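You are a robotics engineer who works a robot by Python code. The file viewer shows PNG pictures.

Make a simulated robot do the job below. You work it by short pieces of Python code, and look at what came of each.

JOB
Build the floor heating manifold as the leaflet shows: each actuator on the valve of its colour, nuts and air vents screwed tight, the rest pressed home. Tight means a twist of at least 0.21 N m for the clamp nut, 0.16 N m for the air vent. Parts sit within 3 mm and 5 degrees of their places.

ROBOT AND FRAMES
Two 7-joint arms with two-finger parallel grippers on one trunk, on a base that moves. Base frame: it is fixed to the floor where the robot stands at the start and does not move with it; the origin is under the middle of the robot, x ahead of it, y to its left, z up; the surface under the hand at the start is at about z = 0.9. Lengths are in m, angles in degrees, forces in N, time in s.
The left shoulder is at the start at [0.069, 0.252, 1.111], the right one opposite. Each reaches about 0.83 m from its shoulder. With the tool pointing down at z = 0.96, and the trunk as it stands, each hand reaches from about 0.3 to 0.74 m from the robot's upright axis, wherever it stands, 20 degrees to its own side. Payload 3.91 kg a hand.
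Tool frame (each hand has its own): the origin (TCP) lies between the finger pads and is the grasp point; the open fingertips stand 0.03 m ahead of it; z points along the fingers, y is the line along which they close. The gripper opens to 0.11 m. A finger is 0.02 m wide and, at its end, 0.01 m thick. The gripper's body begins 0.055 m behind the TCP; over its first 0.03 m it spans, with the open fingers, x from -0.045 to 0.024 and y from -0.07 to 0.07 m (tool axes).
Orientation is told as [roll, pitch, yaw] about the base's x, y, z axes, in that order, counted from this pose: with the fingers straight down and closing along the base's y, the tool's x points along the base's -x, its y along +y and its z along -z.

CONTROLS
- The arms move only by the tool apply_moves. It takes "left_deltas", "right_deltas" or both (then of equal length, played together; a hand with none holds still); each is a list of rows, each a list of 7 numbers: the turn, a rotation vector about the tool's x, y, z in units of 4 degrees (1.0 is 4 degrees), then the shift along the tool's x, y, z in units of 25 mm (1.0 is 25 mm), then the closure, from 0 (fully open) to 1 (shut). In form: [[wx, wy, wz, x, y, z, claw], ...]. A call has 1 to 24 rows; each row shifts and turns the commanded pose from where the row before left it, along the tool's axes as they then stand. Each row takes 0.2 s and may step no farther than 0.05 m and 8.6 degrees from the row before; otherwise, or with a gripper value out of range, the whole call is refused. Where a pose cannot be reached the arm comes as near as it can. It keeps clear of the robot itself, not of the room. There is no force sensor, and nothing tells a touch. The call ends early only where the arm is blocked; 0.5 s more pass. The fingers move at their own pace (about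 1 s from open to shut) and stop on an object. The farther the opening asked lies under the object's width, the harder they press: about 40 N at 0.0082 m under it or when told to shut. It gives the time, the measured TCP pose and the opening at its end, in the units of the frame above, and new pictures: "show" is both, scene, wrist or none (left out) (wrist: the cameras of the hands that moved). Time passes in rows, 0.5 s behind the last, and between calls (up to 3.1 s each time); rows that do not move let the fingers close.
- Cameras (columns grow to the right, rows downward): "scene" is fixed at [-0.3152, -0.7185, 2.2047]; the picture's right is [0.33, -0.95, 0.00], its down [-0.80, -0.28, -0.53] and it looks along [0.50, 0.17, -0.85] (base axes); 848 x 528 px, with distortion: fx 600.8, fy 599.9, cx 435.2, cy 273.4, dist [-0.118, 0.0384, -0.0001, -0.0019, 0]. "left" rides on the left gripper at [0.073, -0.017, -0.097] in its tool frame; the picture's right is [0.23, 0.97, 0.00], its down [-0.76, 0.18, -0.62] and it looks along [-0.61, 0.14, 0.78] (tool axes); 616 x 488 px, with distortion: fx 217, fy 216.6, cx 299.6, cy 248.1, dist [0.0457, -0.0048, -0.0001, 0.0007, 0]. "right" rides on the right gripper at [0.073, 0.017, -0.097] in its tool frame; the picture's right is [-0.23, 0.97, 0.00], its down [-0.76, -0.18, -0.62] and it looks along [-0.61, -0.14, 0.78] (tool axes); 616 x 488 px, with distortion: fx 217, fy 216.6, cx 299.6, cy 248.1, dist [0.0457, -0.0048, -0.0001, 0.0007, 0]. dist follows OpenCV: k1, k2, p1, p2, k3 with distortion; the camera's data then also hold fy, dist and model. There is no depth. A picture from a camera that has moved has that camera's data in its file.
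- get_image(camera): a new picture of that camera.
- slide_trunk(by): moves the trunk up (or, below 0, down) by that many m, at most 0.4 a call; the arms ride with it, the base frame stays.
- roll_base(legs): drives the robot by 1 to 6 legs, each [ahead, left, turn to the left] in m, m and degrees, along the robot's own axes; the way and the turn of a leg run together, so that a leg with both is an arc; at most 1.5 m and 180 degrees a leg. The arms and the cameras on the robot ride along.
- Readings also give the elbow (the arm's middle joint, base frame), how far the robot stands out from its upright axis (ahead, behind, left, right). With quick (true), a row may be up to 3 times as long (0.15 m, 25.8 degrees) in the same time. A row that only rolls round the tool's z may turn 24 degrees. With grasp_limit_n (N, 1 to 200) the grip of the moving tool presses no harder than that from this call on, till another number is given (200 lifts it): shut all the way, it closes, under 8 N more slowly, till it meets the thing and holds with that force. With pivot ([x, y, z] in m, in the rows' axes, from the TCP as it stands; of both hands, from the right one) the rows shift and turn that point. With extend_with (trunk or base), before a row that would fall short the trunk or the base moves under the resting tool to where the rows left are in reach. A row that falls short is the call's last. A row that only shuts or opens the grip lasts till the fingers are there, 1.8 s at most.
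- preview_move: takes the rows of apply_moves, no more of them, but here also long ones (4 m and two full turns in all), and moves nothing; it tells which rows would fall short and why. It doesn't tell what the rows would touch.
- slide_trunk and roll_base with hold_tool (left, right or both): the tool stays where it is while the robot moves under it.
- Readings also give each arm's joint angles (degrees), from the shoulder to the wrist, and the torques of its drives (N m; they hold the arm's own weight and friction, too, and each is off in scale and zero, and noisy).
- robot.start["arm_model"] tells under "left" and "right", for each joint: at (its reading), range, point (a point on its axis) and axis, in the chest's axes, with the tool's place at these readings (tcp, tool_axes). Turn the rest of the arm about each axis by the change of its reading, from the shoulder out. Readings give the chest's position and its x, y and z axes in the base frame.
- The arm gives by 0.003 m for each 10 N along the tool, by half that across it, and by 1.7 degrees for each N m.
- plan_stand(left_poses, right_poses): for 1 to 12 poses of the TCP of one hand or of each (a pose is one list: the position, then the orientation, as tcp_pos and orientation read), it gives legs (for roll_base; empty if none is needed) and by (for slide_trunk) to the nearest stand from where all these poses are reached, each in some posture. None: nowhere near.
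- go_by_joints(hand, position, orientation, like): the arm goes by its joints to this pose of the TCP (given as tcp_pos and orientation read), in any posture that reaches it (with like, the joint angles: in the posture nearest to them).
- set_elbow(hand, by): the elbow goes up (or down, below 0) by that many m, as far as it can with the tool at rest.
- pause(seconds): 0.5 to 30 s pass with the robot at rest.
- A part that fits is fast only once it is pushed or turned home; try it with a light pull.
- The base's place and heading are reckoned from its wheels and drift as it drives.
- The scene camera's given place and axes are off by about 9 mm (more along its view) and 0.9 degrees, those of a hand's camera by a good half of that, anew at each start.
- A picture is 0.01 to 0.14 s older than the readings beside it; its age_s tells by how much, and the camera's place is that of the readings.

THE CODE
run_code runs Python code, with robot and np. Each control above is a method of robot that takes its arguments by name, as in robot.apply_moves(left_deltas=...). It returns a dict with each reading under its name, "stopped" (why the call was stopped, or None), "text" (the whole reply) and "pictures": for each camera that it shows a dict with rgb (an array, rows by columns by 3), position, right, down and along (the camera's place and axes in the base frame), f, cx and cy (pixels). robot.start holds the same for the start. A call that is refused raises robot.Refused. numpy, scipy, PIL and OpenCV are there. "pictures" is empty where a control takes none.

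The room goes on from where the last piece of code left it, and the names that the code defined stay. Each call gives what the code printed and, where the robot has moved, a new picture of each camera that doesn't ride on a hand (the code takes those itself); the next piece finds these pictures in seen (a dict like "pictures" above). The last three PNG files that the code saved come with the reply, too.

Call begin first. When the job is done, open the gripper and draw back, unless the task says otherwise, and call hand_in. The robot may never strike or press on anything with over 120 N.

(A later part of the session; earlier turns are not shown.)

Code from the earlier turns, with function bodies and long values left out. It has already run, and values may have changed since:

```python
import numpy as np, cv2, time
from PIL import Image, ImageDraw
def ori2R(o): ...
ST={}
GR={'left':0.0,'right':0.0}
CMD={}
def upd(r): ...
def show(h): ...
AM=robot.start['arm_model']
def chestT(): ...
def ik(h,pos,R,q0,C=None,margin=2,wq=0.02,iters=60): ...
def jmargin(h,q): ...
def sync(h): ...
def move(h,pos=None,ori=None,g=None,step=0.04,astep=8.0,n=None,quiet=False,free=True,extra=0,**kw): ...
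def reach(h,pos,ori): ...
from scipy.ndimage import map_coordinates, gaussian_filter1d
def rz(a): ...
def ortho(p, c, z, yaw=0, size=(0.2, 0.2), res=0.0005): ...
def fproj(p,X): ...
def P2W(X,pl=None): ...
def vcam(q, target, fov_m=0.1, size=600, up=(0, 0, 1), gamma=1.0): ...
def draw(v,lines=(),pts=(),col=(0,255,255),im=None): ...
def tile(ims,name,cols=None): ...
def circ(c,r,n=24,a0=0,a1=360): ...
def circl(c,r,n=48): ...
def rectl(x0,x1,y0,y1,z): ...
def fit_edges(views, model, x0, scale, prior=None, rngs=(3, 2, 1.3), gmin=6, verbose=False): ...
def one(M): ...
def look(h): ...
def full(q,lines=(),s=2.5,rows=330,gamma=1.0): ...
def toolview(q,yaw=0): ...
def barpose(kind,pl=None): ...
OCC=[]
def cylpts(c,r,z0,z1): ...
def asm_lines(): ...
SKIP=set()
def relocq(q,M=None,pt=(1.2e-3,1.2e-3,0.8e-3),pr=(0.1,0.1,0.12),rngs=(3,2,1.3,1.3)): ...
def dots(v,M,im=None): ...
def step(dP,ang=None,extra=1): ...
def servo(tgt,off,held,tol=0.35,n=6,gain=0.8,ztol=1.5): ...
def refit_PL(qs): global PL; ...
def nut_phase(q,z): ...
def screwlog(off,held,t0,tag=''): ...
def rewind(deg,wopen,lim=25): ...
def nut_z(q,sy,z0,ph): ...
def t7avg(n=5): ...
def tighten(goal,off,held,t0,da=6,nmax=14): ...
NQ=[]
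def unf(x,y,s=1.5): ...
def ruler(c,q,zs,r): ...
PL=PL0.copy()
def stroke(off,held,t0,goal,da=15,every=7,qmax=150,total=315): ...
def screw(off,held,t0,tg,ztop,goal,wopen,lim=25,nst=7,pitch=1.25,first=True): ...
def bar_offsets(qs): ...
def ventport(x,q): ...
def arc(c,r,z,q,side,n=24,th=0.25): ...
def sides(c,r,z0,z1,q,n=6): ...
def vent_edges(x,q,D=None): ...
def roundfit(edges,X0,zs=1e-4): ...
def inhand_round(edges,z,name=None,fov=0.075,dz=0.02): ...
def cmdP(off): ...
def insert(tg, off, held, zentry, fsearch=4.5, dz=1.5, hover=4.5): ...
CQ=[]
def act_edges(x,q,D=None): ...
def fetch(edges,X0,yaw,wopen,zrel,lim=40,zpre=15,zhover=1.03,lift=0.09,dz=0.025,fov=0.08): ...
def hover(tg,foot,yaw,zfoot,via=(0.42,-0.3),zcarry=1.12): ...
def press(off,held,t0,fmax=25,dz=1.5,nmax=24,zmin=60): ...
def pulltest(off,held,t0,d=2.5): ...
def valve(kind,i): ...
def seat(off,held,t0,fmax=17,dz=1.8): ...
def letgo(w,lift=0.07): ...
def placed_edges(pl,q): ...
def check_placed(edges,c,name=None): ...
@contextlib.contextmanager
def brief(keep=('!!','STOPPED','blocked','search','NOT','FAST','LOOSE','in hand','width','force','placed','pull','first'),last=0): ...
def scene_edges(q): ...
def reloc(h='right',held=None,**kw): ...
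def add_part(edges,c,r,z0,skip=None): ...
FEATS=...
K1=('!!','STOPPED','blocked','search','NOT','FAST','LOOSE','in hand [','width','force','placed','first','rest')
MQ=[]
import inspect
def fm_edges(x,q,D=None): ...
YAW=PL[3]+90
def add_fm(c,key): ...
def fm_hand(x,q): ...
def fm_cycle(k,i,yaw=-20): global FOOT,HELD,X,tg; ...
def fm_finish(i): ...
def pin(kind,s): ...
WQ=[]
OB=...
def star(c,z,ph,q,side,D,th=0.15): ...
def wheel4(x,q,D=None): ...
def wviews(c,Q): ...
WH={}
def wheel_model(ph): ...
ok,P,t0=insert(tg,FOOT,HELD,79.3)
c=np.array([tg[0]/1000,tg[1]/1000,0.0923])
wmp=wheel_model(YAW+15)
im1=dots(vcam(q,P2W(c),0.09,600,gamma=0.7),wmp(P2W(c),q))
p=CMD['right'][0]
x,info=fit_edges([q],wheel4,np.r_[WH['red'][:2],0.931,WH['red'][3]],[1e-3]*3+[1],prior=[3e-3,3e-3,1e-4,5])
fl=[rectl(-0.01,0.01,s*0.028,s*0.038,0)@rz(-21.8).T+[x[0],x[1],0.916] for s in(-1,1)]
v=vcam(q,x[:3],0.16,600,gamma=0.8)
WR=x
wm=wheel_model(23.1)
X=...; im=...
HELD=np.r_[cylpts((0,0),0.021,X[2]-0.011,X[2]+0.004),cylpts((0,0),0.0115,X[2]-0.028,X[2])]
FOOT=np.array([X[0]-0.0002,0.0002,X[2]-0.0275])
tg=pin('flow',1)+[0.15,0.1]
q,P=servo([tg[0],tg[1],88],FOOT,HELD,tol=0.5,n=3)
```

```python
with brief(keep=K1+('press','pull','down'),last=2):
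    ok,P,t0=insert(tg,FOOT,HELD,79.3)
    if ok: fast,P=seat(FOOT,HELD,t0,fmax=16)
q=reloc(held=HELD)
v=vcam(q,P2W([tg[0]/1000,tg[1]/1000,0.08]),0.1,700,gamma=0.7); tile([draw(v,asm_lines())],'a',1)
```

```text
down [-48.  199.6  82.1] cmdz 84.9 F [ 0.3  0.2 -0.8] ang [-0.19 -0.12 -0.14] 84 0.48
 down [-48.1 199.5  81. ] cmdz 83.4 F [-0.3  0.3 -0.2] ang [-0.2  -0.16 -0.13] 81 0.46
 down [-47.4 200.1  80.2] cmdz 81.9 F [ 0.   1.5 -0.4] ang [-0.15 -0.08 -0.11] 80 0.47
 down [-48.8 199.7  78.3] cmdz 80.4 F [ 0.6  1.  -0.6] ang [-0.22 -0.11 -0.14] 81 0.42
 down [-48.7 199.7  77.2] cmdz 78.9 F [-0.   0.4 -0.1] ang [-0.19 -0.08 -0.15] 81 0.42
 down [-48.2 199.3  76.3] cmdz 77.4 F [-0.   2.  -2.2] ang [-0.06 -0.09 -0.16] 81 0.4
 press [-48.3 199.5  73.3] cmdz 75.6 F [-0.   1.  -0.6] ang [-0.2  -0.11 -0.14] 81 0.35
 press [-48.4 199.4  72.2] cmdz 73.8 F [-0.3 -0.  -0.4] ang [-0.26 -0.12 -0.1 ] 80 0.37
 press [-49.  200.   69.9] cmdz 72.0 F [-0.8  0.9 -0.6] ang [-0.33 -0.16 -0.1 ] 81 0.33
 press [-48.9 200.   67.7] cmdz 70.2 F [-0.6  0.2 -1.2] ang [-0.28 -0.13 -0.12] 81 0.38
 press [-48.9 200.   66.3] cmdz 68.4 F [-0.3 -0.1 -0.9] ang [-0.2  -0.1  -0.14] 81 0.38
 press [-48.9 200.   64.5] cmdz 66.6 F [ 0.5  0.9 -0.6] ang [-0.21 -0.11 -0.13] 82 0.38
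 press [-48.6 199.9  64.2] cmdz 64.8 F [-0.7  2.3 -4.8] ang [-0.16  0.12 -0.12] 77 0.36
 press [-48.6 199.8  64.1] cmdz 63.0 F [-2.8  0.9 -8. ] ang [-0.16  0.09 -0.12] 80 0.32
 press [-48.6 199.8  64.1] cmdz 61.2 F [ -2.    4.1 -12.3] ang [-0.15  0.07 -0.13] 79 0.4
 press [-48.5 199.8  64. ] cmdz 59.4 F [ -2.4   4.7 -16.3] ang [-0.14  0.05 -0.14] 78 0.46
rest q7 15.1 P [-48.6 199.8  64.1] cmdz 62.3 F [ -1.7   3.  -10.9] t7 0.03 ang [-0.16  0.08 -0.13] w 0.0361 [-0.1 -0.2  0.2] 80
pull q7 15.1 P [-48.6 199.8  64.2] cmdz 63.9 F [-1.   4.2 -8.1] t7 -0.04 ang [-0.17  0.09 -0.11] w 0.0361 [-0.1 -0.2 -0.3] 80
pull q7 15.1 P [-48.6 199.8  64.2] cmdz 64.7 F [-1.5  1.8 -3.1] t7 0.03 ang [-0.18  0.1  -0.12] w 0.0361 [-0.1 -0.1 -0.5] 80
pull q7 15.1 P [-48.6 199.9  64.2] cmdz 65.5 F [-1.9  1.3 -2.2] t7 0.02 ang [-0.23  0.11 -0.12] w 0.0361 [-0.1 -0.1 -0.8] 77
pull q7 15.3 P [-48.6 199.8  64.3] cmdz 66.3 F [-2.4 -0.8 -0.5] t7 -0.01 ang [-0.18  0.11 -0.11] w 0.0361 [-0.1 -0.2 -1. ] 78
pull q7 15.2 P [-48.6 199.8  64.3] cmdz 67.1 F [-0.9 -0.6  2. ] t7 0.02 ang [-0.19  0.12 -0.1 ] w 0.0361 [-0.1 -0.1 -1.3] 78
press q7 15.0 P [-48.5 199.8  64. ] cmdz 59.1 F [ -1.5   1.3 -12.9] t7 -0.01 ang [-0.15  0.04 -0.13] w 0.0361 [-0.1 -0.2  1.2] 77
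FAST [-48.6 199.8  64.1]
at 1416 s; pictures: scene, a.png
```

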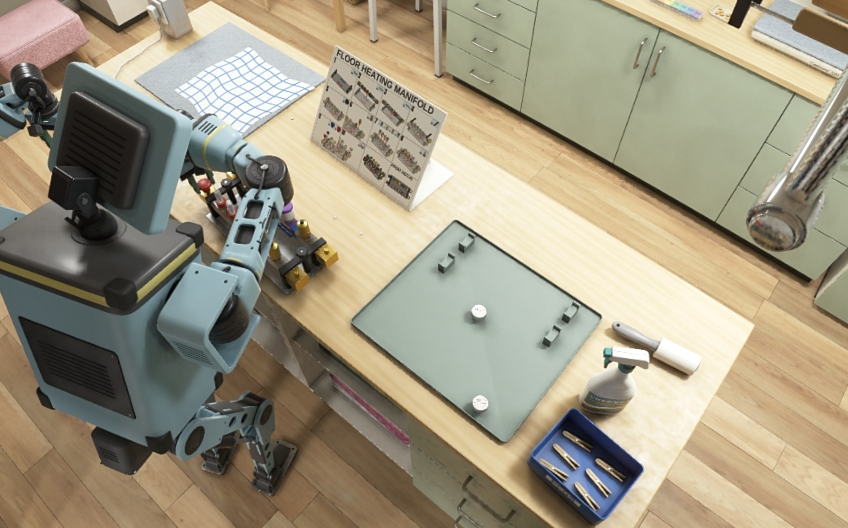

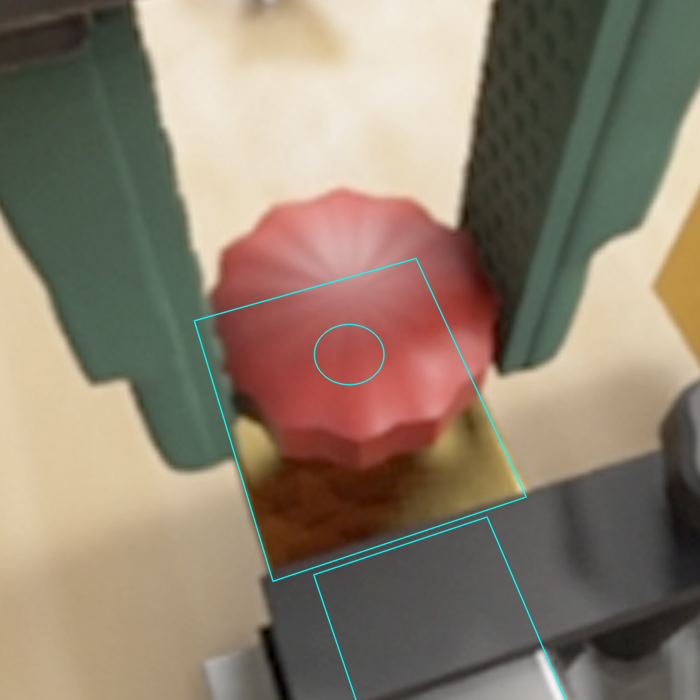

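```python
step([0,0,66.5-cmdP(FOOT)[2]]); screwlog(FOOT,HELD,t0,'pull')
step([0,0,1.3]); q,P2,F2,t7,a=screwlog(FOOT,HELD,t0,'pull')
step([0,0,59.8-cmdP(FOOT)[2]]); screwlog(FOOT,HELD,t0,'press'); step([0,0,4.5])
if P2[2]<65.2:
    letgo(0.054,lift=0.07)
    c=np.array([tg[0]/1000,tg[1]/1000,0.092])
    q=check_placed(wmp,c)
    OCC.append(np.r_[cylpts(c,0.0205,0.082,0.094),cylpts(c,0.011,0.065,0.097)]); FEATS.append((wmp,c,len(OCC)-1)); SKIP.add(('flow',4))
    Image.fromarray(full(q,[],2.5)).save('a.png')
```

```text
pull q7 15.2 P [-48.6 199.8  64.2] cmdz 66.5 F [-1.5  2.4  3.3] t7 0.01 ang [-0.25  0.12 -0.11] w 0.0361 [-0.1 -0.1 -1.1] 78
pull q7 15.1 P [-48.7 199.8  64.4] cmdz 67.8 F [-0.1  5.4  4.6] t7 -0.08 ang [-0.27  0.18 -0.06] w 0.0361 [-0.3  0.2 -1.3] 77
press q7 15.0 P [-48.6 199.8  64. ] cmdz 59.8 F [ -1.7   1.9 -11.9] t7 0.0 ang [-0.18  0.04 -0.11] w 0.0361 [-0.3  0.2  1.1] 79
placed at [-48.6 200.1  92.3] {'n': 35, 'med': 0.06}
at 1420 s; pictures: scene, a.png
```

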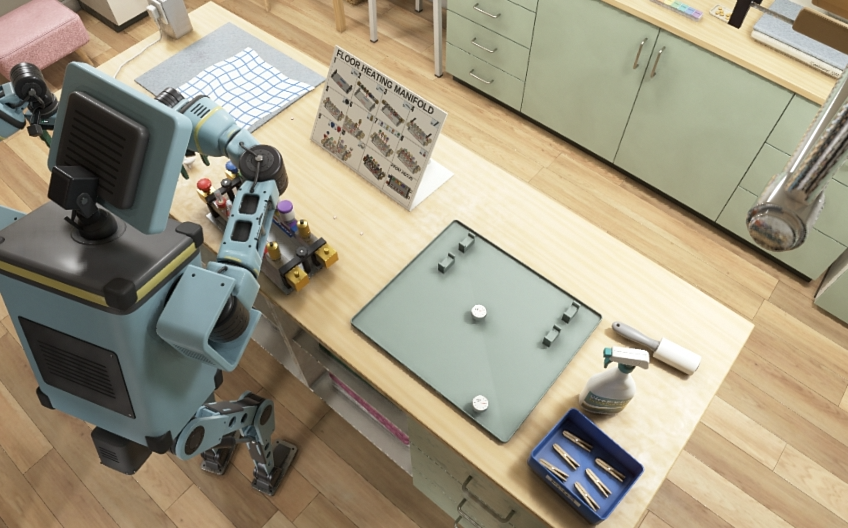

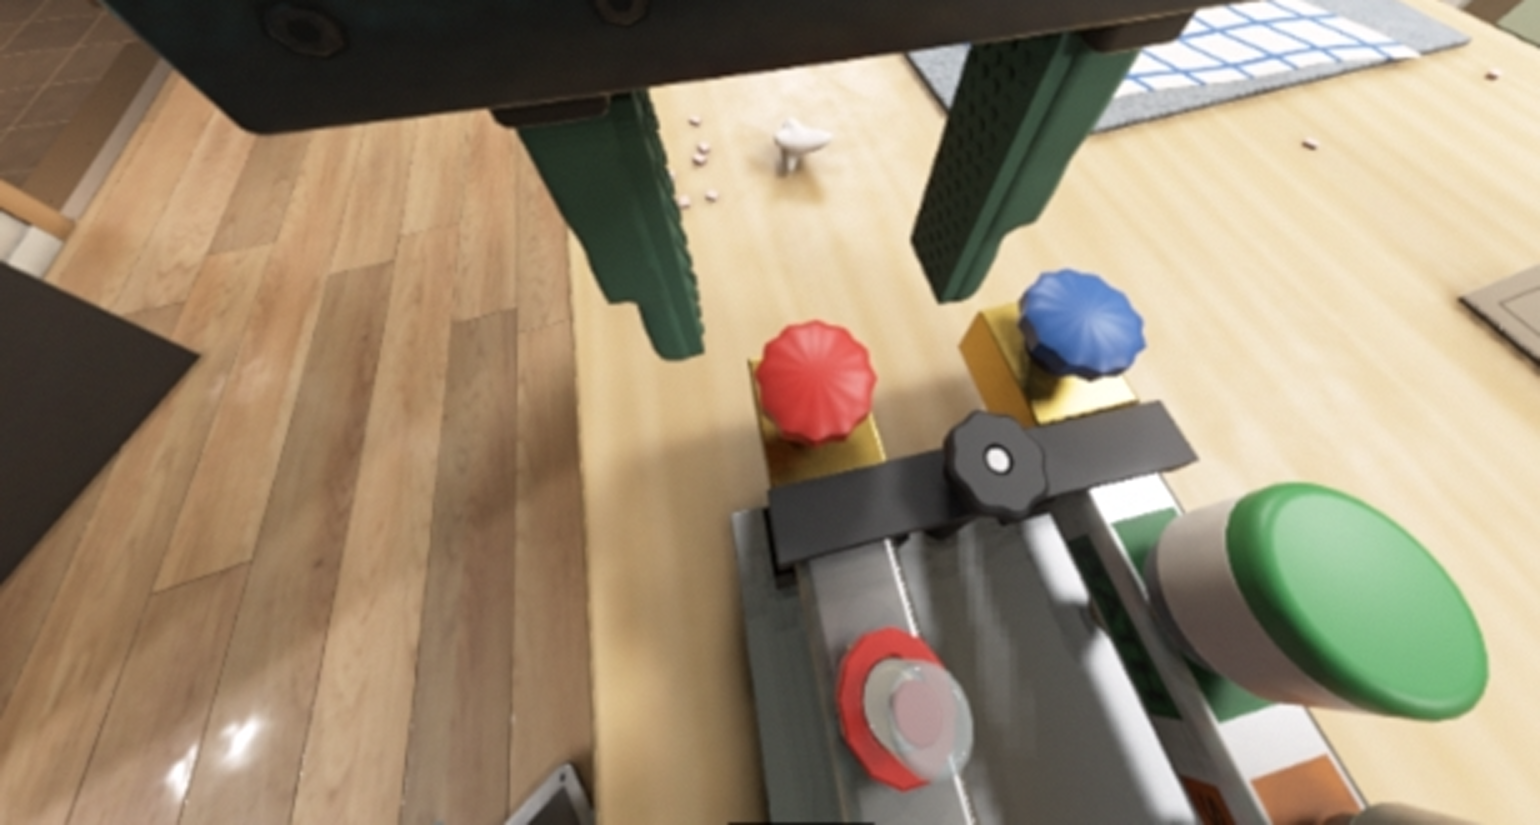

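```python
TD=[0.0188,0.0188,0.012]
def th_edges(x,q,D=None):
    D=TD if D is None else D; z=x[2]
    return np.vstack([arc(x,D[0],z,q,1,48,0.1),arc(x,D[1],z-D[2],q,-1,48,0.25),sides(x,D[1],z-D[2]+0.002,z-0.003,q,3)])
TH={}; ims=[]
for k in('th1','th2'):
    c=OB[k]; vs=wviews(c,WQ+MQ+list(NQ)+list(CQ)) if k=='th2' else wviews(c,WQ+MQ)
    x,info=fit_edges(vs,th_edges,[c[0],c[1],0.931],[1e-3]*3,rngs=(5,3,2))
    x,info=fit_edges(vs,lambda x,q:th_edges(x[:3],q,[x[3],x[3],x[4]]),np.r_[x,TD[0],TD[2]],[1e-3]*5,rngs=(3,2,1.3))
    print(k,len(vs),x.round(4),info); TH[k]=x
    vs.sort(key=lambda q:np.linalg.norm(q['position']-x[:3]))
    for j in range(4):
        q=vs[min(j,len(vs)-1)]; v=vcam(q,x[:3]-[0,0,0.008],0.06,450,gamma=0.9); ims.append(dots(v,th_edges(x[:3],q,[x[3],x[3],x[4]]),draw(v,[circl((x[0],x[1],0.9035),0.0105)])))
tile(ims,'a',4)
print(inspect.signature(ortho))
```

```text
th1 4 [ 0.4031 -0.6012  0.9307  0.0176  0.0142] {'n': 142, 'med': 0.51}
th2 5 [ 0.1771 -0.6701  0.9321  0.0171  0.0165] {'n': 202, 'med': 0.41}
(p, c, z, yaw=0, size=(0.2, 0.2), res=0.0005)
at 1420 s; pictures: a.png
```

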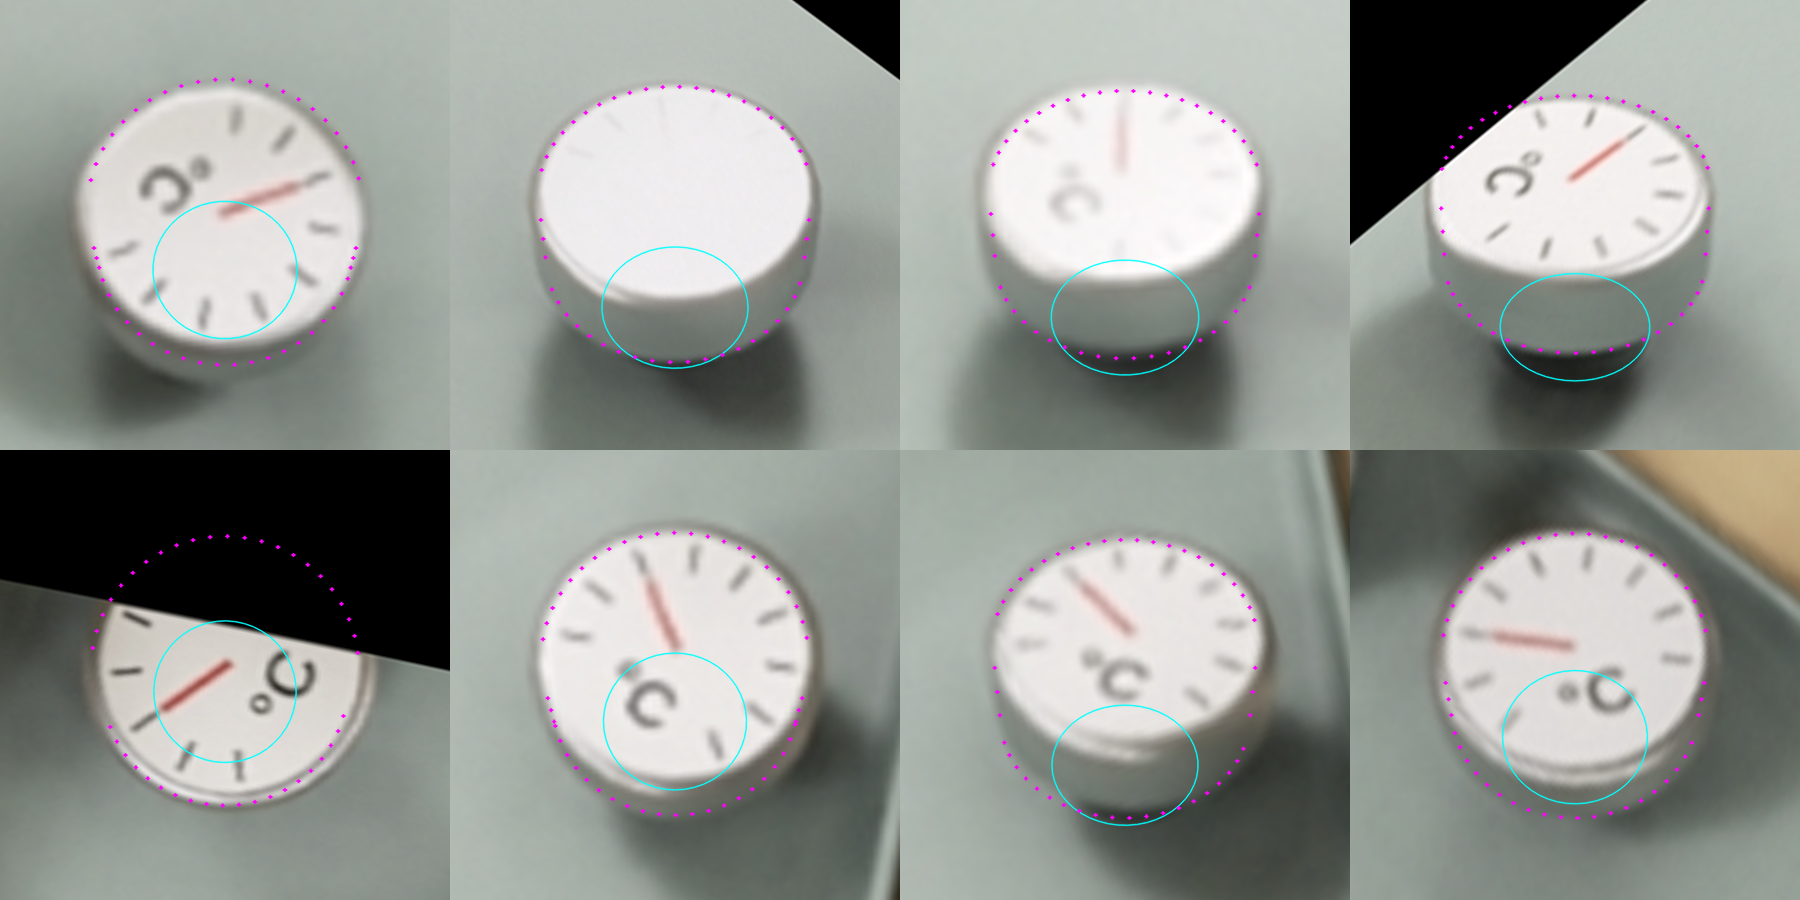

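```python
TD=[0.0173,0.019,0.0135]
def th_edges(x,q,D=None):
    D=TD if D is None else D; z=x[2]
    return np.vstack([one(circ((x[0],x[1],z),D[0],48)),arc(x,D[1],z-D[2],q,-1,36,0.55)])
def dial_up(q,x):
    # heading of the dial's top, from ticks at -120..120 deg and the needle at +60
    a=np.arange(0,360,1.0); g=q['rgb'].astype(float)
    def ring(r0,r1,img):
        r=np.linspace(r0,r1,6); P=np.array([[x[0]+rr*np.cos(np.radians(t)),x[1]+rr*np.sin(np.radians(t)),x[2]] for t in a for rr in r]); uv=fproj(q,P)
        return map_coordinates(img,[uv[:,1],uv[:,0]],order=1).reshape(360,-1).mean(1)
    p=ring(0.012,0.0148,g[...,1]); p=gaussian_filter1d(p,12,mode='wrap')-p
    n=ring(0.003,0.009,g[...,0]-g[...,1]); n=n-np.median(n)
    s=np.array([sum(p[int(u+k)%360] for k in range(-120,121,30))+3*n[int(u+60)%360] for u in a]); j=s.argmax()
    return round((j+0.5*(s[j-1]-s[(j+1)%360])/(s[j-1]-2*s[j]+s[(j+1)%360])+180)%360-180,1),round(s.max())
ims=[]
for k in('th1','th2'):
    c=TH[k][:3]; vs=wviews(c,WQ+MQ+list(NQ)+list(CQ)) if k=='th2' else wviews(c,WQ+MQ)
    x,info=fit_edges(vs,th_edges,c,[1e-3]*3,rngs=(4,3,2))
    x,info=fit_edges(vs,lambda x,q:th_edges(x[:3],q,[x[3],0.019,x[4]]),np.r_[x,TD[0],TD[2]],[1e-3]*5,rngs=(3,2,1.3))
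    print(k,len(vs),x.round(4),info); TH[k]=x
    vs.sort(key=lambda q:np.linalg.norm(q['position']-x[:3]))
    for j in range(4):
        q=vs[min(j,len(vs)-1)]; x1,i1=fit_edges([q],lambda y,q:th_edges(y,q,[x[3],0.019,x[4]]),x[:3],[1e-3]*3,prior=[3e-3,3e-3,1e-4]); u=dial_up(q,x1); print('  ',x1.round(4),i1,u)
        v=vcam(q,x[:3]-[0,0,0.008],0.06,450,gamma=0.9); ims.append(dots(v,th_edges(x1,q,[x[3],0.019,x[4]]),draw(v,[np.array([x1,x1+0.025*rz(u[0])[:,0]])])))
tile(ims,'a',4)
```

```text
th1 4 [ 0.4026 -0.6002  0.9323  0.0173  0.0114] {'n': 179, 'med': 0.31}
   [ 0.4012 -0.601   0.9324] {'n': 58, 'med': 0.36} (np.float64(-117.9), 474)
   [ 0.4026 -0.6002  0.9323] {'n': 56, 'med': 0.06} (np.float64(-118.0), 26)
   [ 0.4029 -0.6004  0.9324] {'n': 59, 'med': 0.13} (np.float64(-116.9), 104)
   [ 0.4004 -0.5994  0.9324] {'n': 44, 'med': 0.28} (np.float64(-116.8), 367)
th2 5 [ 0.1769 -0.6703  0.9319  0.017   0.0116] {'n': 255, 'med': 0.37}
   [ 0.1779 -0.6696  0.9319] {'n': 28, 'med': 0.46} (np.float64(-141.3), 371)
   [ 0.177  -0.6705  0.932 ] {'n': 56, 'med': 0.23} (np.float64(-137.0), 458)
   [ 0.1764 -0.6701  0.9319] {'n': 58, 'med': 0.29} (np.float64(-137.1), 282)
   [ 0.1769 -0.6705  0.9319] {'n': 55, 'med': 0.25} (np.float64(-136.8), 385)
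at 1420 s; pictures: a.png
```

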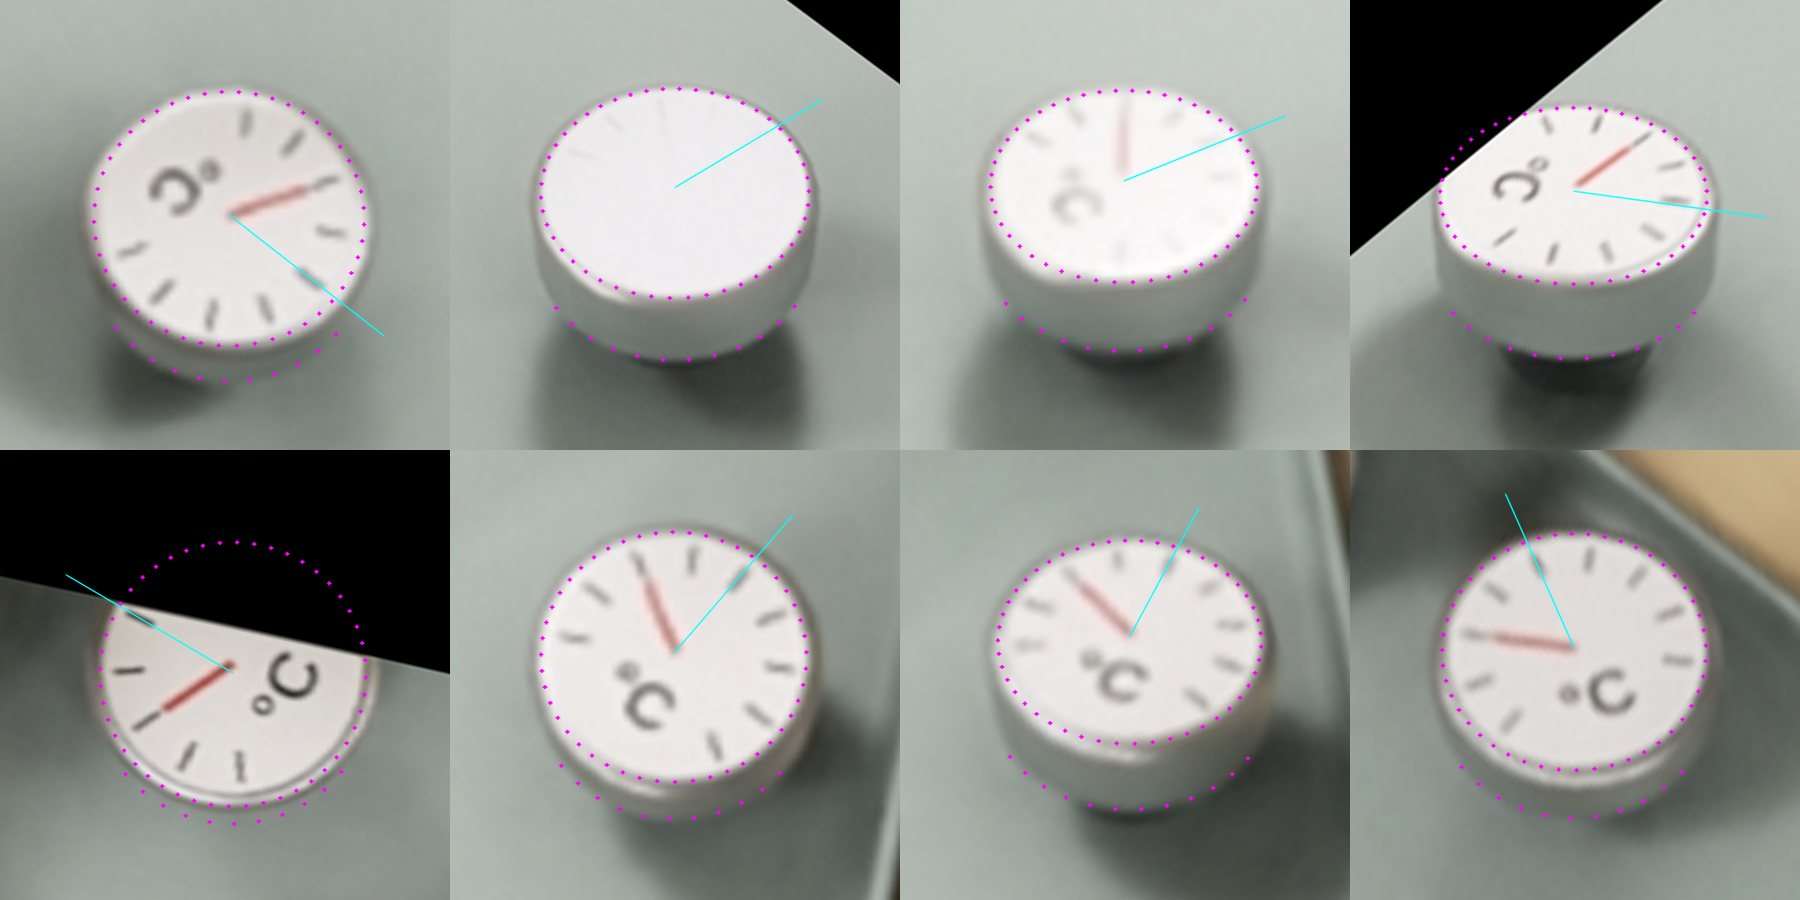

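```python
TD=[0.0171,0.019,0.0115]
p=CMD['right'][0]; move('right',[p[0],p[1],1.115],quiet=True)
move('right',[0.45,-0.22,1.115],[0,0,YAW],quiet=True,step=0.035); show('right')
print(AM['right']['range']); print({k:v for k,v in ST.items() if 'base' in k or 'stands' in k or 'chest' in k})
ev=np.array([np.sin(np.radians(20)),np.cos(np.radians(20)),0])
for d in (0,0.12,0.18):
    C=chestT(); C[:3,3]-=d*ev; out=[]
    for pos,yaw in ((P2W([*(pin('flow',-1)/1000),0.108]),YAW),(P2W([*(pin('flow',-1)/1000),0.2]),YAW),(P2W([*(pin('ret',-1)/1000),0.108]),YAW),([*TH['th1'][:2],0.947],-27.5),([*TH['th2'][:2],0.947],-47)):
        qq,e=ik('right',np.array(pos),ori2R([0,0,yaw]),ST['right_joint angles'],C); print(d,np.round(pos,3),qq.round(0),round(e,4),jmargin('right',qq).min().round(0))
```

```text
right pos [ 0.4514 -0.218   1.1124] ori [0.0, -0.1, 64.9] w 0.0544 q [117.0, 66.4, -75.9, 117.0, 101.3, -106.0, -12.4] t 1423.3
[[-66.0, 170.0], [-23.0, 147.0], [-147.0, 147.0], [2.0, 144.0], [-164.0, 164.0], [-115.0, 115.0], [-172.0, 172.0]]
{'stands out': [0.47, 0.28, 0.641, 0.617], 'chest position': [0.0718, 0.1124, 1.1948], 'chest axes': [[0.9325, -0.0017, -0.3613], [0.0017, 1.0, -0.0003], [0.3613, -0.0003, 0.9325]]}
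0 [ 0.333 -0.151  1.012] [110.  68. -86. 142.  95. -93.   9.] 0.0183 2.0
0 [ 0.333 -0.151  1.104] [ 120.   67.  -73.  142.  112. -102.   13.] 0.0008 2.0
0 [ 0.42  -0.192  1.012] [107.  69. -82. 128.  91. -94.  -6.] 0.0 16.0
0 [ 0.403 -0.6    0.947] [103.  89. -91.  70.  93. -81.   8.] 0.0 34.0
0 [ 0.177 -0.67   0.947] [113. 117. -99.  76.  91. -82.   6.] 0.0 30.0
0.12 [ 0.333 -0.151  1.012] [109.  43. -85. 135.  92. -94.  27.] 0.0 9.0
0.12 [ 0.333 -0.151  1.104] [ 120.   42.  -77.  131.  107. -100.   27.] 0.0 13.0
0.12 [ 0.42  -0.192  1.012] [109.  47. -84. 119.  90. -94.   8.] 0.0 21.0
0.12 [ 0.403 -0.6    0.947] [102.  87. -89.  89.  90. -82.  30.] 0.0 33.0
0.12 [ 0.177 -0.67   0.947] [107. 122. -97. 104.  89. -79.  29.] 0.0002 25.0
0.18 [ 0.333 -0.151  1.012] [110.  32. -86. 126.  91. -93.  30.] 0.0 18.0
0.18 [ 0.333 -0.151  1.104] [120.  31. -78. 123. 105. -99.  29.] 0.0 16.0
0.18 [ 0.42  -0.192  1.012] [109.  36. -85. 112.  90. -94.  11.] 0.0001 21.0
0.18 [ 0.403 -0.6    0.947] [101.  83. -88.  95.  88. -83.  40.] 0.0 32.0
0.18 [ 0.177 -0.67   0.947] [105. 121. -96. 115.  88. -78.  41.] 0.0 26.0
at 1423 s; pictures: scene
```

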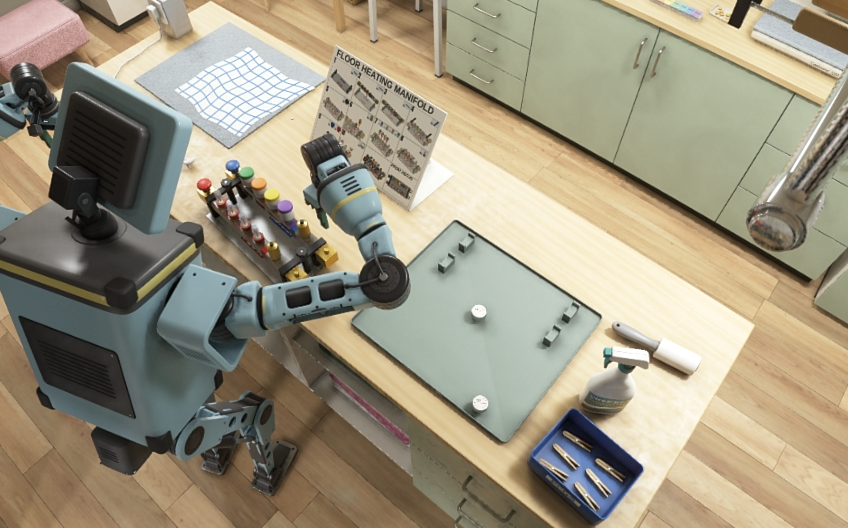

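```python
r=upd(robot.roll_base(legs=[[-0.12*ev[0],-0.12*ev[1],0]])); print(r['stopped'],r['text'][:300])
sync('left'); sync('right'); show('right')
for kind in('flow','ret'):
    print(kind,[reach('right',P2W([*(pin(kind,-1)/1000),z]),[0,0,YAW])[0] for z in(0.2,0.108)])
```

```text
None t: 1425.3
left_tcp_pos: [0.3849, 0.4197, 1.1416]
left_orientation: [0.1, -0.1, 10.0]
left_gripper_width: 0.1099
left_joint angles: [120.4, 78.1, -74.2, 113.7, -77.6, 111.7, -131.7]
left_joint torques: [9.55, -1.76, 8.5, -2.17, 0.11, 0.21, -0.04]
left_elbow: [0.1464, 0.5728, 1.2116]
right_tcp_pos: [0
right pos [ 0.4093 -0.3296  1.1121] ori [0.1, -0.1, 64.9] w 0.0544 q [117.0, 66.3, -75.9, 117.1, 101.3, -106.0, -12.3] t 1425.3
flow [True, True]
ret [True, True]
at 1425 s; pictures: scene
```

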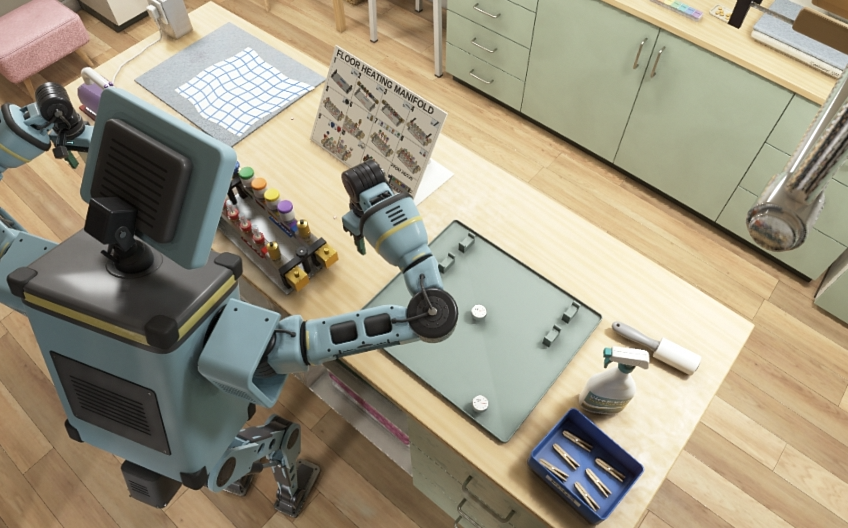

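```python
GR['right']=1-0.09/0.11
qs=[]
for (x,y,z) in ((48,-200,165),(0,-120,185),(-48,-190,165),(0,-200,140)):
    T=P2W(np.array([x,y,z])/1000); ok,tx=reach('right',T,[0,0,YAW])
    if not ok: print('no',x,y,z,tx[:200]); continue
    move('right',T,[0,0,YAW],step=0.025,extra=2,quiet=True); qs.append(look('right')); print(np.round(ST['right_joint angles']))
PL_B=PL.copy(); print(refit_PL(qs)); print(PL_B,PL)
RQ=[relocq(q,scene_edges(q)) for q in qs]; print([(q['shift'],q['info']['n'],q['info']['med']) for q in RQ])
ims=[]
for kind in('flow','ret'):
    c=np.r_[pin(kind,-1)/1000,0.079]
    for q in RQ:
        v=vcam(q,P2W(c-[0,0,0.005]),0.06,420,gamma=0.8); ims.append(draw(v,[P2W(circl(c,0.0055)),P2W(circl(c-[0,0,0.014],0.0055))]+[P2W(rectl(-0.0195,0.0195,-0.2159,-0.1761,0),barpose(kind))]))
tile(ims,'a',len(RQ))
```

```text
[ 113.   46.  -79.  118.   97. -100.    8.]
[ 116.   31.  -80.  113.   99. -100.   20.]
[114.  41. -79. 132. 101. -98.  28.]
[113.  46. -81. 127.  96. -97.  17.]
[ 0.2  0.8 -0.1] [ 0.  -0.  -0.2] 53 0.28
[-2.1  0.9 -0.4] [ 0.  -0.   0.3] 57 0.31
[0.9 0.4 0.2] [ 0.    0.   -0.06] 64 0.29
[-0.6 -0.1  0.4] [-0.    0.    0.07] 50 0.37
PL [  0.4615   0.0096   0.9043 -25.3422]
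None
[  0.4619   0.0091   0.9043 -25.3681] [  0.4615   0.0096   0.9043 -25.3422]
[(array([ 0.3, -0.5,  0.1]), 52, 0.33), (array([-0.5,  0.4, -0.5]), 55, 0.35), (array([-0.8, -0.4, -0.2]), 63, 0.29), (array([-0.3,  0.5, -0.2]), 52, 0.45)]
at 1431 s; pictures: scene, a.png
```

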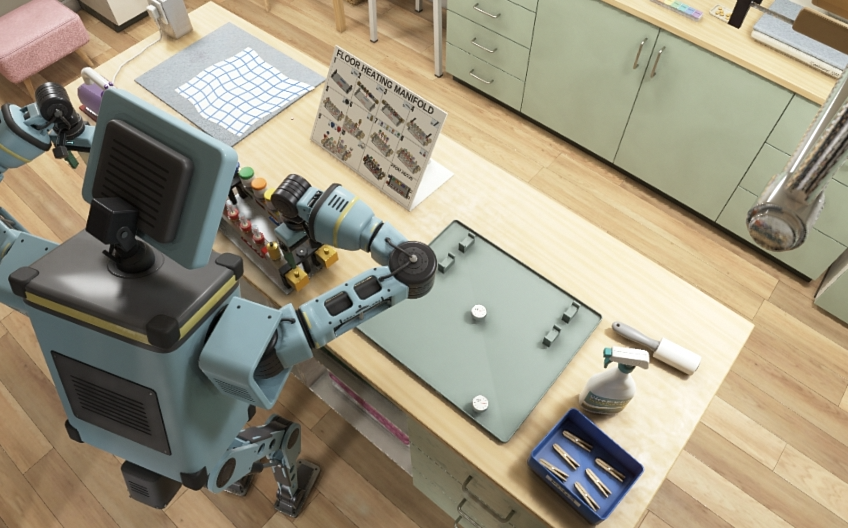

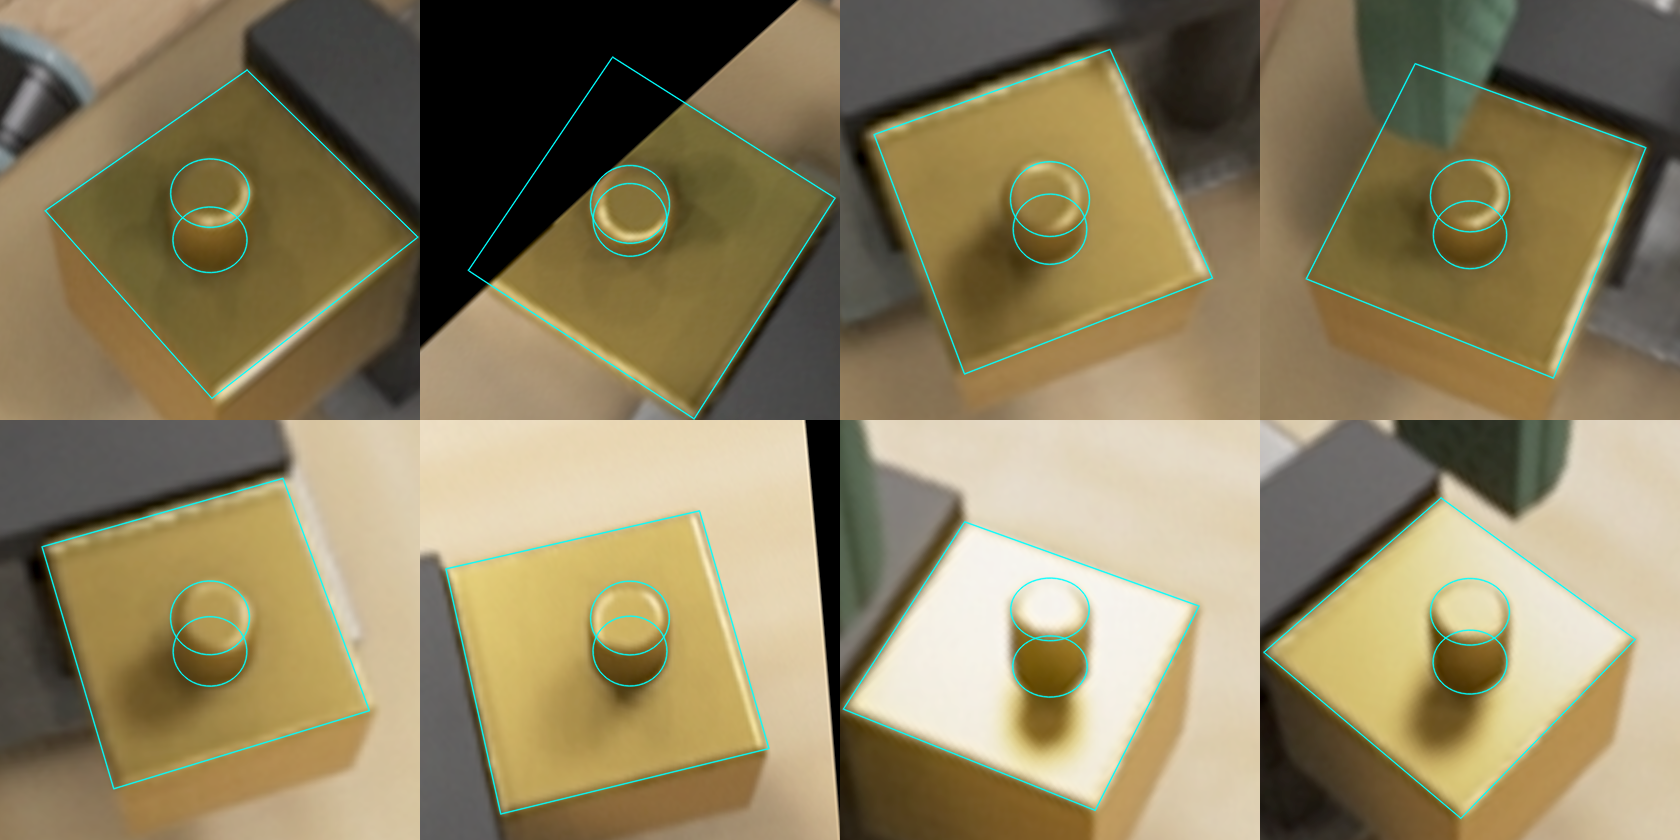

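```python
YAW=PL[3]+90
p=CMD['right'][0]; move('right',[p[0],p[1],1.10],quiet=True)
move('right',[0.42,-0.36,1.10],[0,0,30],quiet=True,step=0.035)
GR['right']=1-0.054/0.11
move('right',[0.4026,-0.6002,1.06],[0,0,-27.5],quiet=True,step=0.035)
move('right',[0.4026,-0.6002,1.01],quiet=True,step=0.03,extra=2)
q=look('right'); x,info=fit_edges([q],th_edges,np.r_[TH['th1'][:2],0.932],[1e-3]*3,prior=[4e-3,4e-3,1e-4],rngs=(5,3,1.5)); u=dial_up(q,x); print(x,info,u)
assert abs(u[0]+117.5)<3
X,im=fetch(th_edges,x,(u[0]-117.5)/2+90,0.054,15,lim=40,zhover=1.01,dz=-0.005,fov=0.07)
t=toolview(look('right'),0); print(X,dial_up(t,X)); tile([im],'a',1)
```

```text
[ 0.4018 -0.5995  0.932 ] {'n': 55, 'med': 0.14} (np.float64(-118.0), 336)
first look [ 0.4022 -0.6005  0.932 ] {'n': 52, 'med': 0.11}
 part in hand frame [ -0.5  -0.6 -79.8] [ 0.4022 -0.6005  0.9321] 53 0.1
 part in hand frame [ -0.4  -0.9 -31.6] [ 0.4019 -0.6007  0.9327] 55 0.11
 part in hand frame [  0.8   0.3 -34.5] [ 0.4022 -0.6008  0.9321] 55 0.11
 part in hand frame [  0.8   0.3 -34.5] [ 0.4022 -0.6008  0.9321] 56 0.12
 part in hand frame [ -0.4   0.1 -16.2] [ 0.4021 -0.6005  0.9321] 56 0.1
 part in hand frame [  0.4  -0.4 -14.9] [ 0.4017 -0.6009  0.932 ] 54 0.08
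force [-2.47 -0.37  0.67]
width 0.036
in hand [  0.83  -0.14 -15.58] {'n': 42, 'med': 0.16} with tilt [  0.94  -0.16 -15.7 ] 0.47 {'n': 42, 'med': 0.14}
[ 0.0008 -0.0001 -0.0156] (np.float64(-89.8), 394)
at 1445 s; pictures: scene, a.png
```

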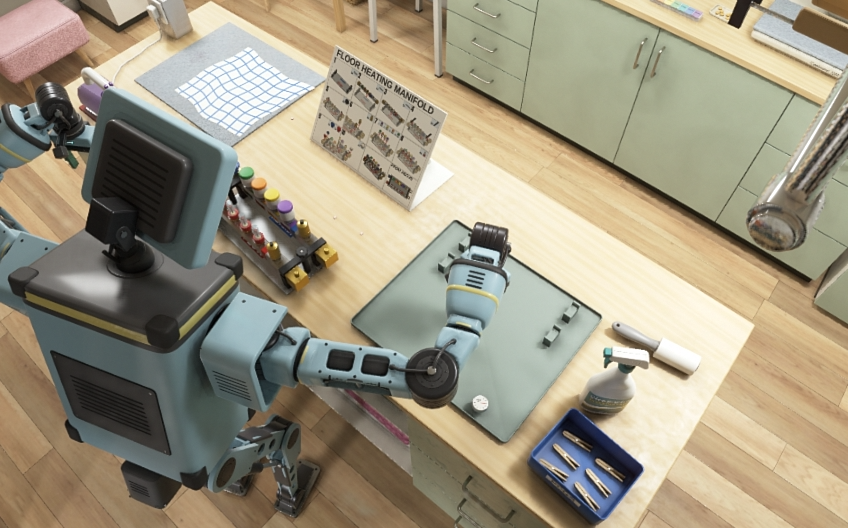

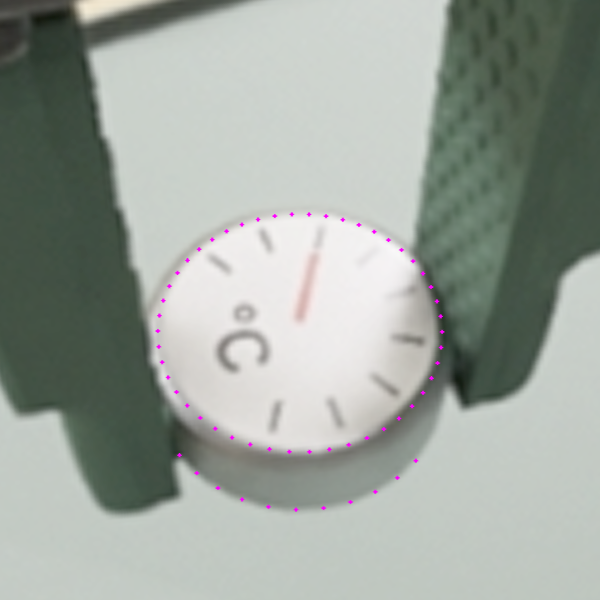

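```python
HELD=np.r_[cylpts((0,0),0.020,X[2]-0.0125,X[2]+0.001),cylpts((0,0),0.0115,X[2]-0.029,X[2])]
FOOT=np.array([X[0]-0.0002,0.0002,X[2]-0.0285]); tg=pin('ret',-1)+[0.2,0]
move('right',[0.41,-0.48,1.09],[0,0,10],quiet=True,step=0.035)
hover(tg,FOOT,YAW,100,via=(0.42,-0.32),zcarry=1.10)
q,P=servo([tg[0],tg[1],88],FOOT,HELD,tol=0.5,n=3)
Image.fromarray(full(q,asm_lines(),2.5)).save('a.png')
```

```text
right tgt [ 0.4195 -0.1926  1.0484] [ 0.   0.  64.6] err [-0.4  1.1  1.7] [-0.1  0.  -0. ] w 0.0359 q [110  46 -80 119  94 -99   8]
 servo [  48.4 -199.9  102. ] ang [-0.08  0.01 -0.05] [0.4 0.3 0.4] 39 0.41
 servo [  48.4 -200.2   87.6] ang [-0.13  0.02 -0.07] [0.6 0.7 0.4] 37 0.47
at 1452 s; pictures: scene, a.png
```

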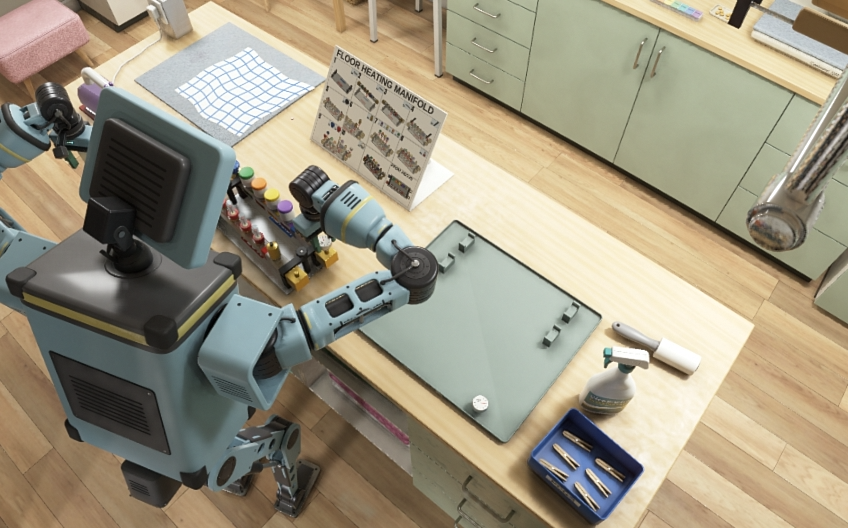

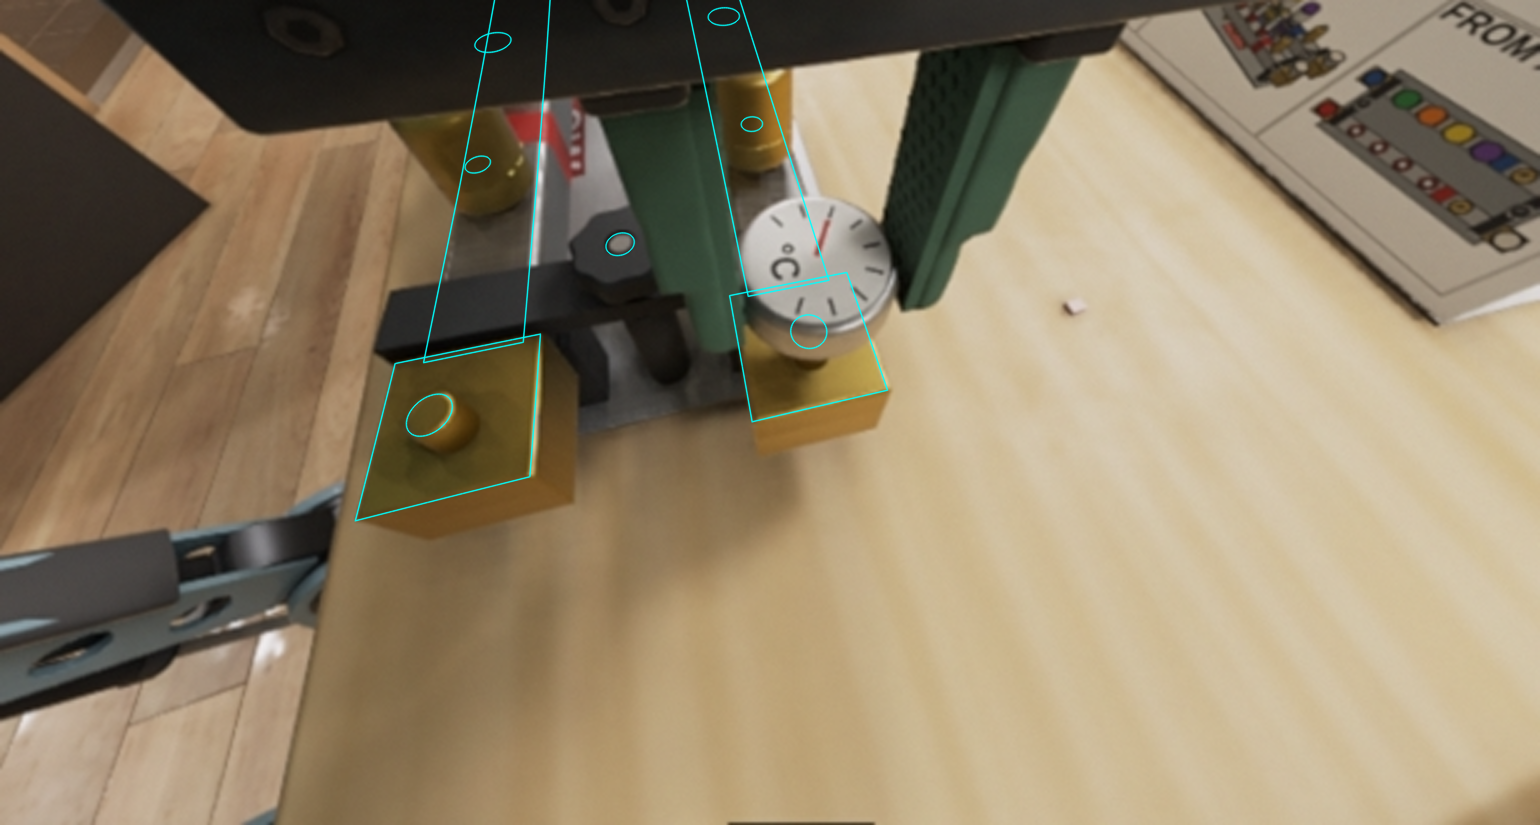

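```python
with brief(keep=K1+('press','pull','down'),last=2):
    ok,P,t0=insert(tg,FOOT,HELD,79.3)
    if ok: fast,P=seat(FOOT,HELD,t0,fmax=16)
q=reloc(held=HELD)
v=vcam(q,P2W([tg[0]/1000,tg[1]/1000,0.08]),0.1,700,gamma=0.7); tile([draw(v,asm_lines())],'a',1)
```

```text
down [  49.  -199.3   82. ] cmdz 81.7 F [-0.2  1.7  0.2] ang [-0.09  0.07 -0.08] 37 0.39
 down [  48.3 -200.1   80.2] cmdz 80.2 F [ 0.7  0.4 -0.5] ang [-0.09 -0.02 -0.01] 35 0.36
 down [  49.5 -200.4   78.7] cmdz 78.7 F [-0.4  0.2 -0.4] ang [-0.11  0.   -0.07] 39 0.67
 down [  48.  -199.5   78.7] cmdz 77.2 F [0.4 2.  0.2] ang [-0.13 -0.01 -0.06] 37 0.35
 down [  47.8 -200.8   77. ] cmdz 75.7 F [-0.2  2.4 -1.3] ang [-0.04 -0.08 -0.06] 37 0.52
 down [  48.4 -201.    75. ] cmdz 74.2 F [-1.9  1.1 -1.5] ang [-0.13 -0.06 -0.12] 38 0.38
 press [  48.4 -200.4   73.9] cmdz 72.4 F [-0.7  0.5 -2.7] ang [-0.1  -0.09 -0.08] 39 0.78
 press [  48.2 -200.9   73.1] cmdz 70.6 F [-0.3  0.6 -3.3] ang [-0.03 -0.03 -0.08] 36 0.47
 press [  48.3 -201.1   71.1] cmdz 68.8 F [ 0.1  0.7 -4.5] ang [-0.07 -0.04 -0.09] 34 0.49
 press [  48.7 -200.6   69.4] cmdz 67.0 F [-0.6  1.1 -6.9] ang [-0.17 -0.05 -0.15] 31 0.27
 press [  48.6 -200.6   68.5] cmdz 65.2 F [ 0.2  1.4 -9.5] ang [-0.1  -0.1  -0.16] 31 0.28
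 press [  48.6 -200.6   67.9] cmdz 63.4 F [  0.2   1.7 -11.8] ang [-0.04 -0.18 -0.2 ] 32 0.28
 press [  48.5 -200.7   65.2] cmdz 61.6 F [ 1.   3.3 -9.6] ang [-0.15  0.07 -0.12] 29 0.47
 press [  47.4 -200.4   63.5] cmdz 59.8 F [ -0.3   1.4 -10.4] ang [-0.08 -0.16 -0.05] 31 0.66
 press [  46.9 -199.8   62.6] cmdz 58.0 F [ -1.3   1.1 -13. ] ang [ 0.01 -0.18 -0.01] 34 0.43
 press [  46.7 -199.9   62.2] cmdz 56.2 F [  0.3   3.5 -15.7] ang [-0.01 -0.12 -0.01] 31 0.42
 press [  47.9 -199.8   61.8] cmdz 54.4 F [  0.1   2.9 -19.8] ang [ 0.1  -0.25 -0.08] 27 0.41
rest q7 7.4 P [  48.6 -200.4   63.6] cmdz 60.1 F [ 1.  -0.3 -5.6] t7 -0.09 ang [ 0.11 -0.06 -0.11] w 0.0359 [ 0.3 -0.3  0.3] 29
pull q7 7.5 P [  48.2 -200.9   64.3] cmdz 61.7 F [-0.9  1.4 -3.9] t7 0.02 ang [ 0.1  -0.06 -0.1 ] w 0.0359 [-0.  -0.8  0.4] 34
pull q7 7.5 P [  48.3 -201.1   64.4] cmdz 62.5 F [-1.4  1.4 -2.6] t7 -0.03 ang [ 0.02 -0.06 -0.11] w 0.0359 [ 0.1 -0.9  0.3] 34
pull q7 7.5 P [  48.3 -201.1   64.5] cmdz 63.3 F [-0.5  0.8  0.5] t7 0.0 ang [-0.   -0.06 -0.11] w 0.0359 [ 0.  -0.9  0.1] 34
pull q7 7.4 P [  48.3 -201.2   64.7] cmdz 64.1 F [ 1.2 -2.   3.4] t7 -0.07 ang [ 0.02  0.04 -0.06] w 0.0359 [ 0.1 -0.8 -0. ] 34
press q7 7.4 P [  47.1 -200.2   62.9] cmdz 58.6 F [-0.2  0.5 -7.2] t7 0.03 ang [ 0.04 -0.08 -0.1 ] w 0.0359 [-1.2  0.6  0.1] 33
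LOOSE [  48.6 -200.4   63.6]
at 1465 s; pictures: scene, a.png
```

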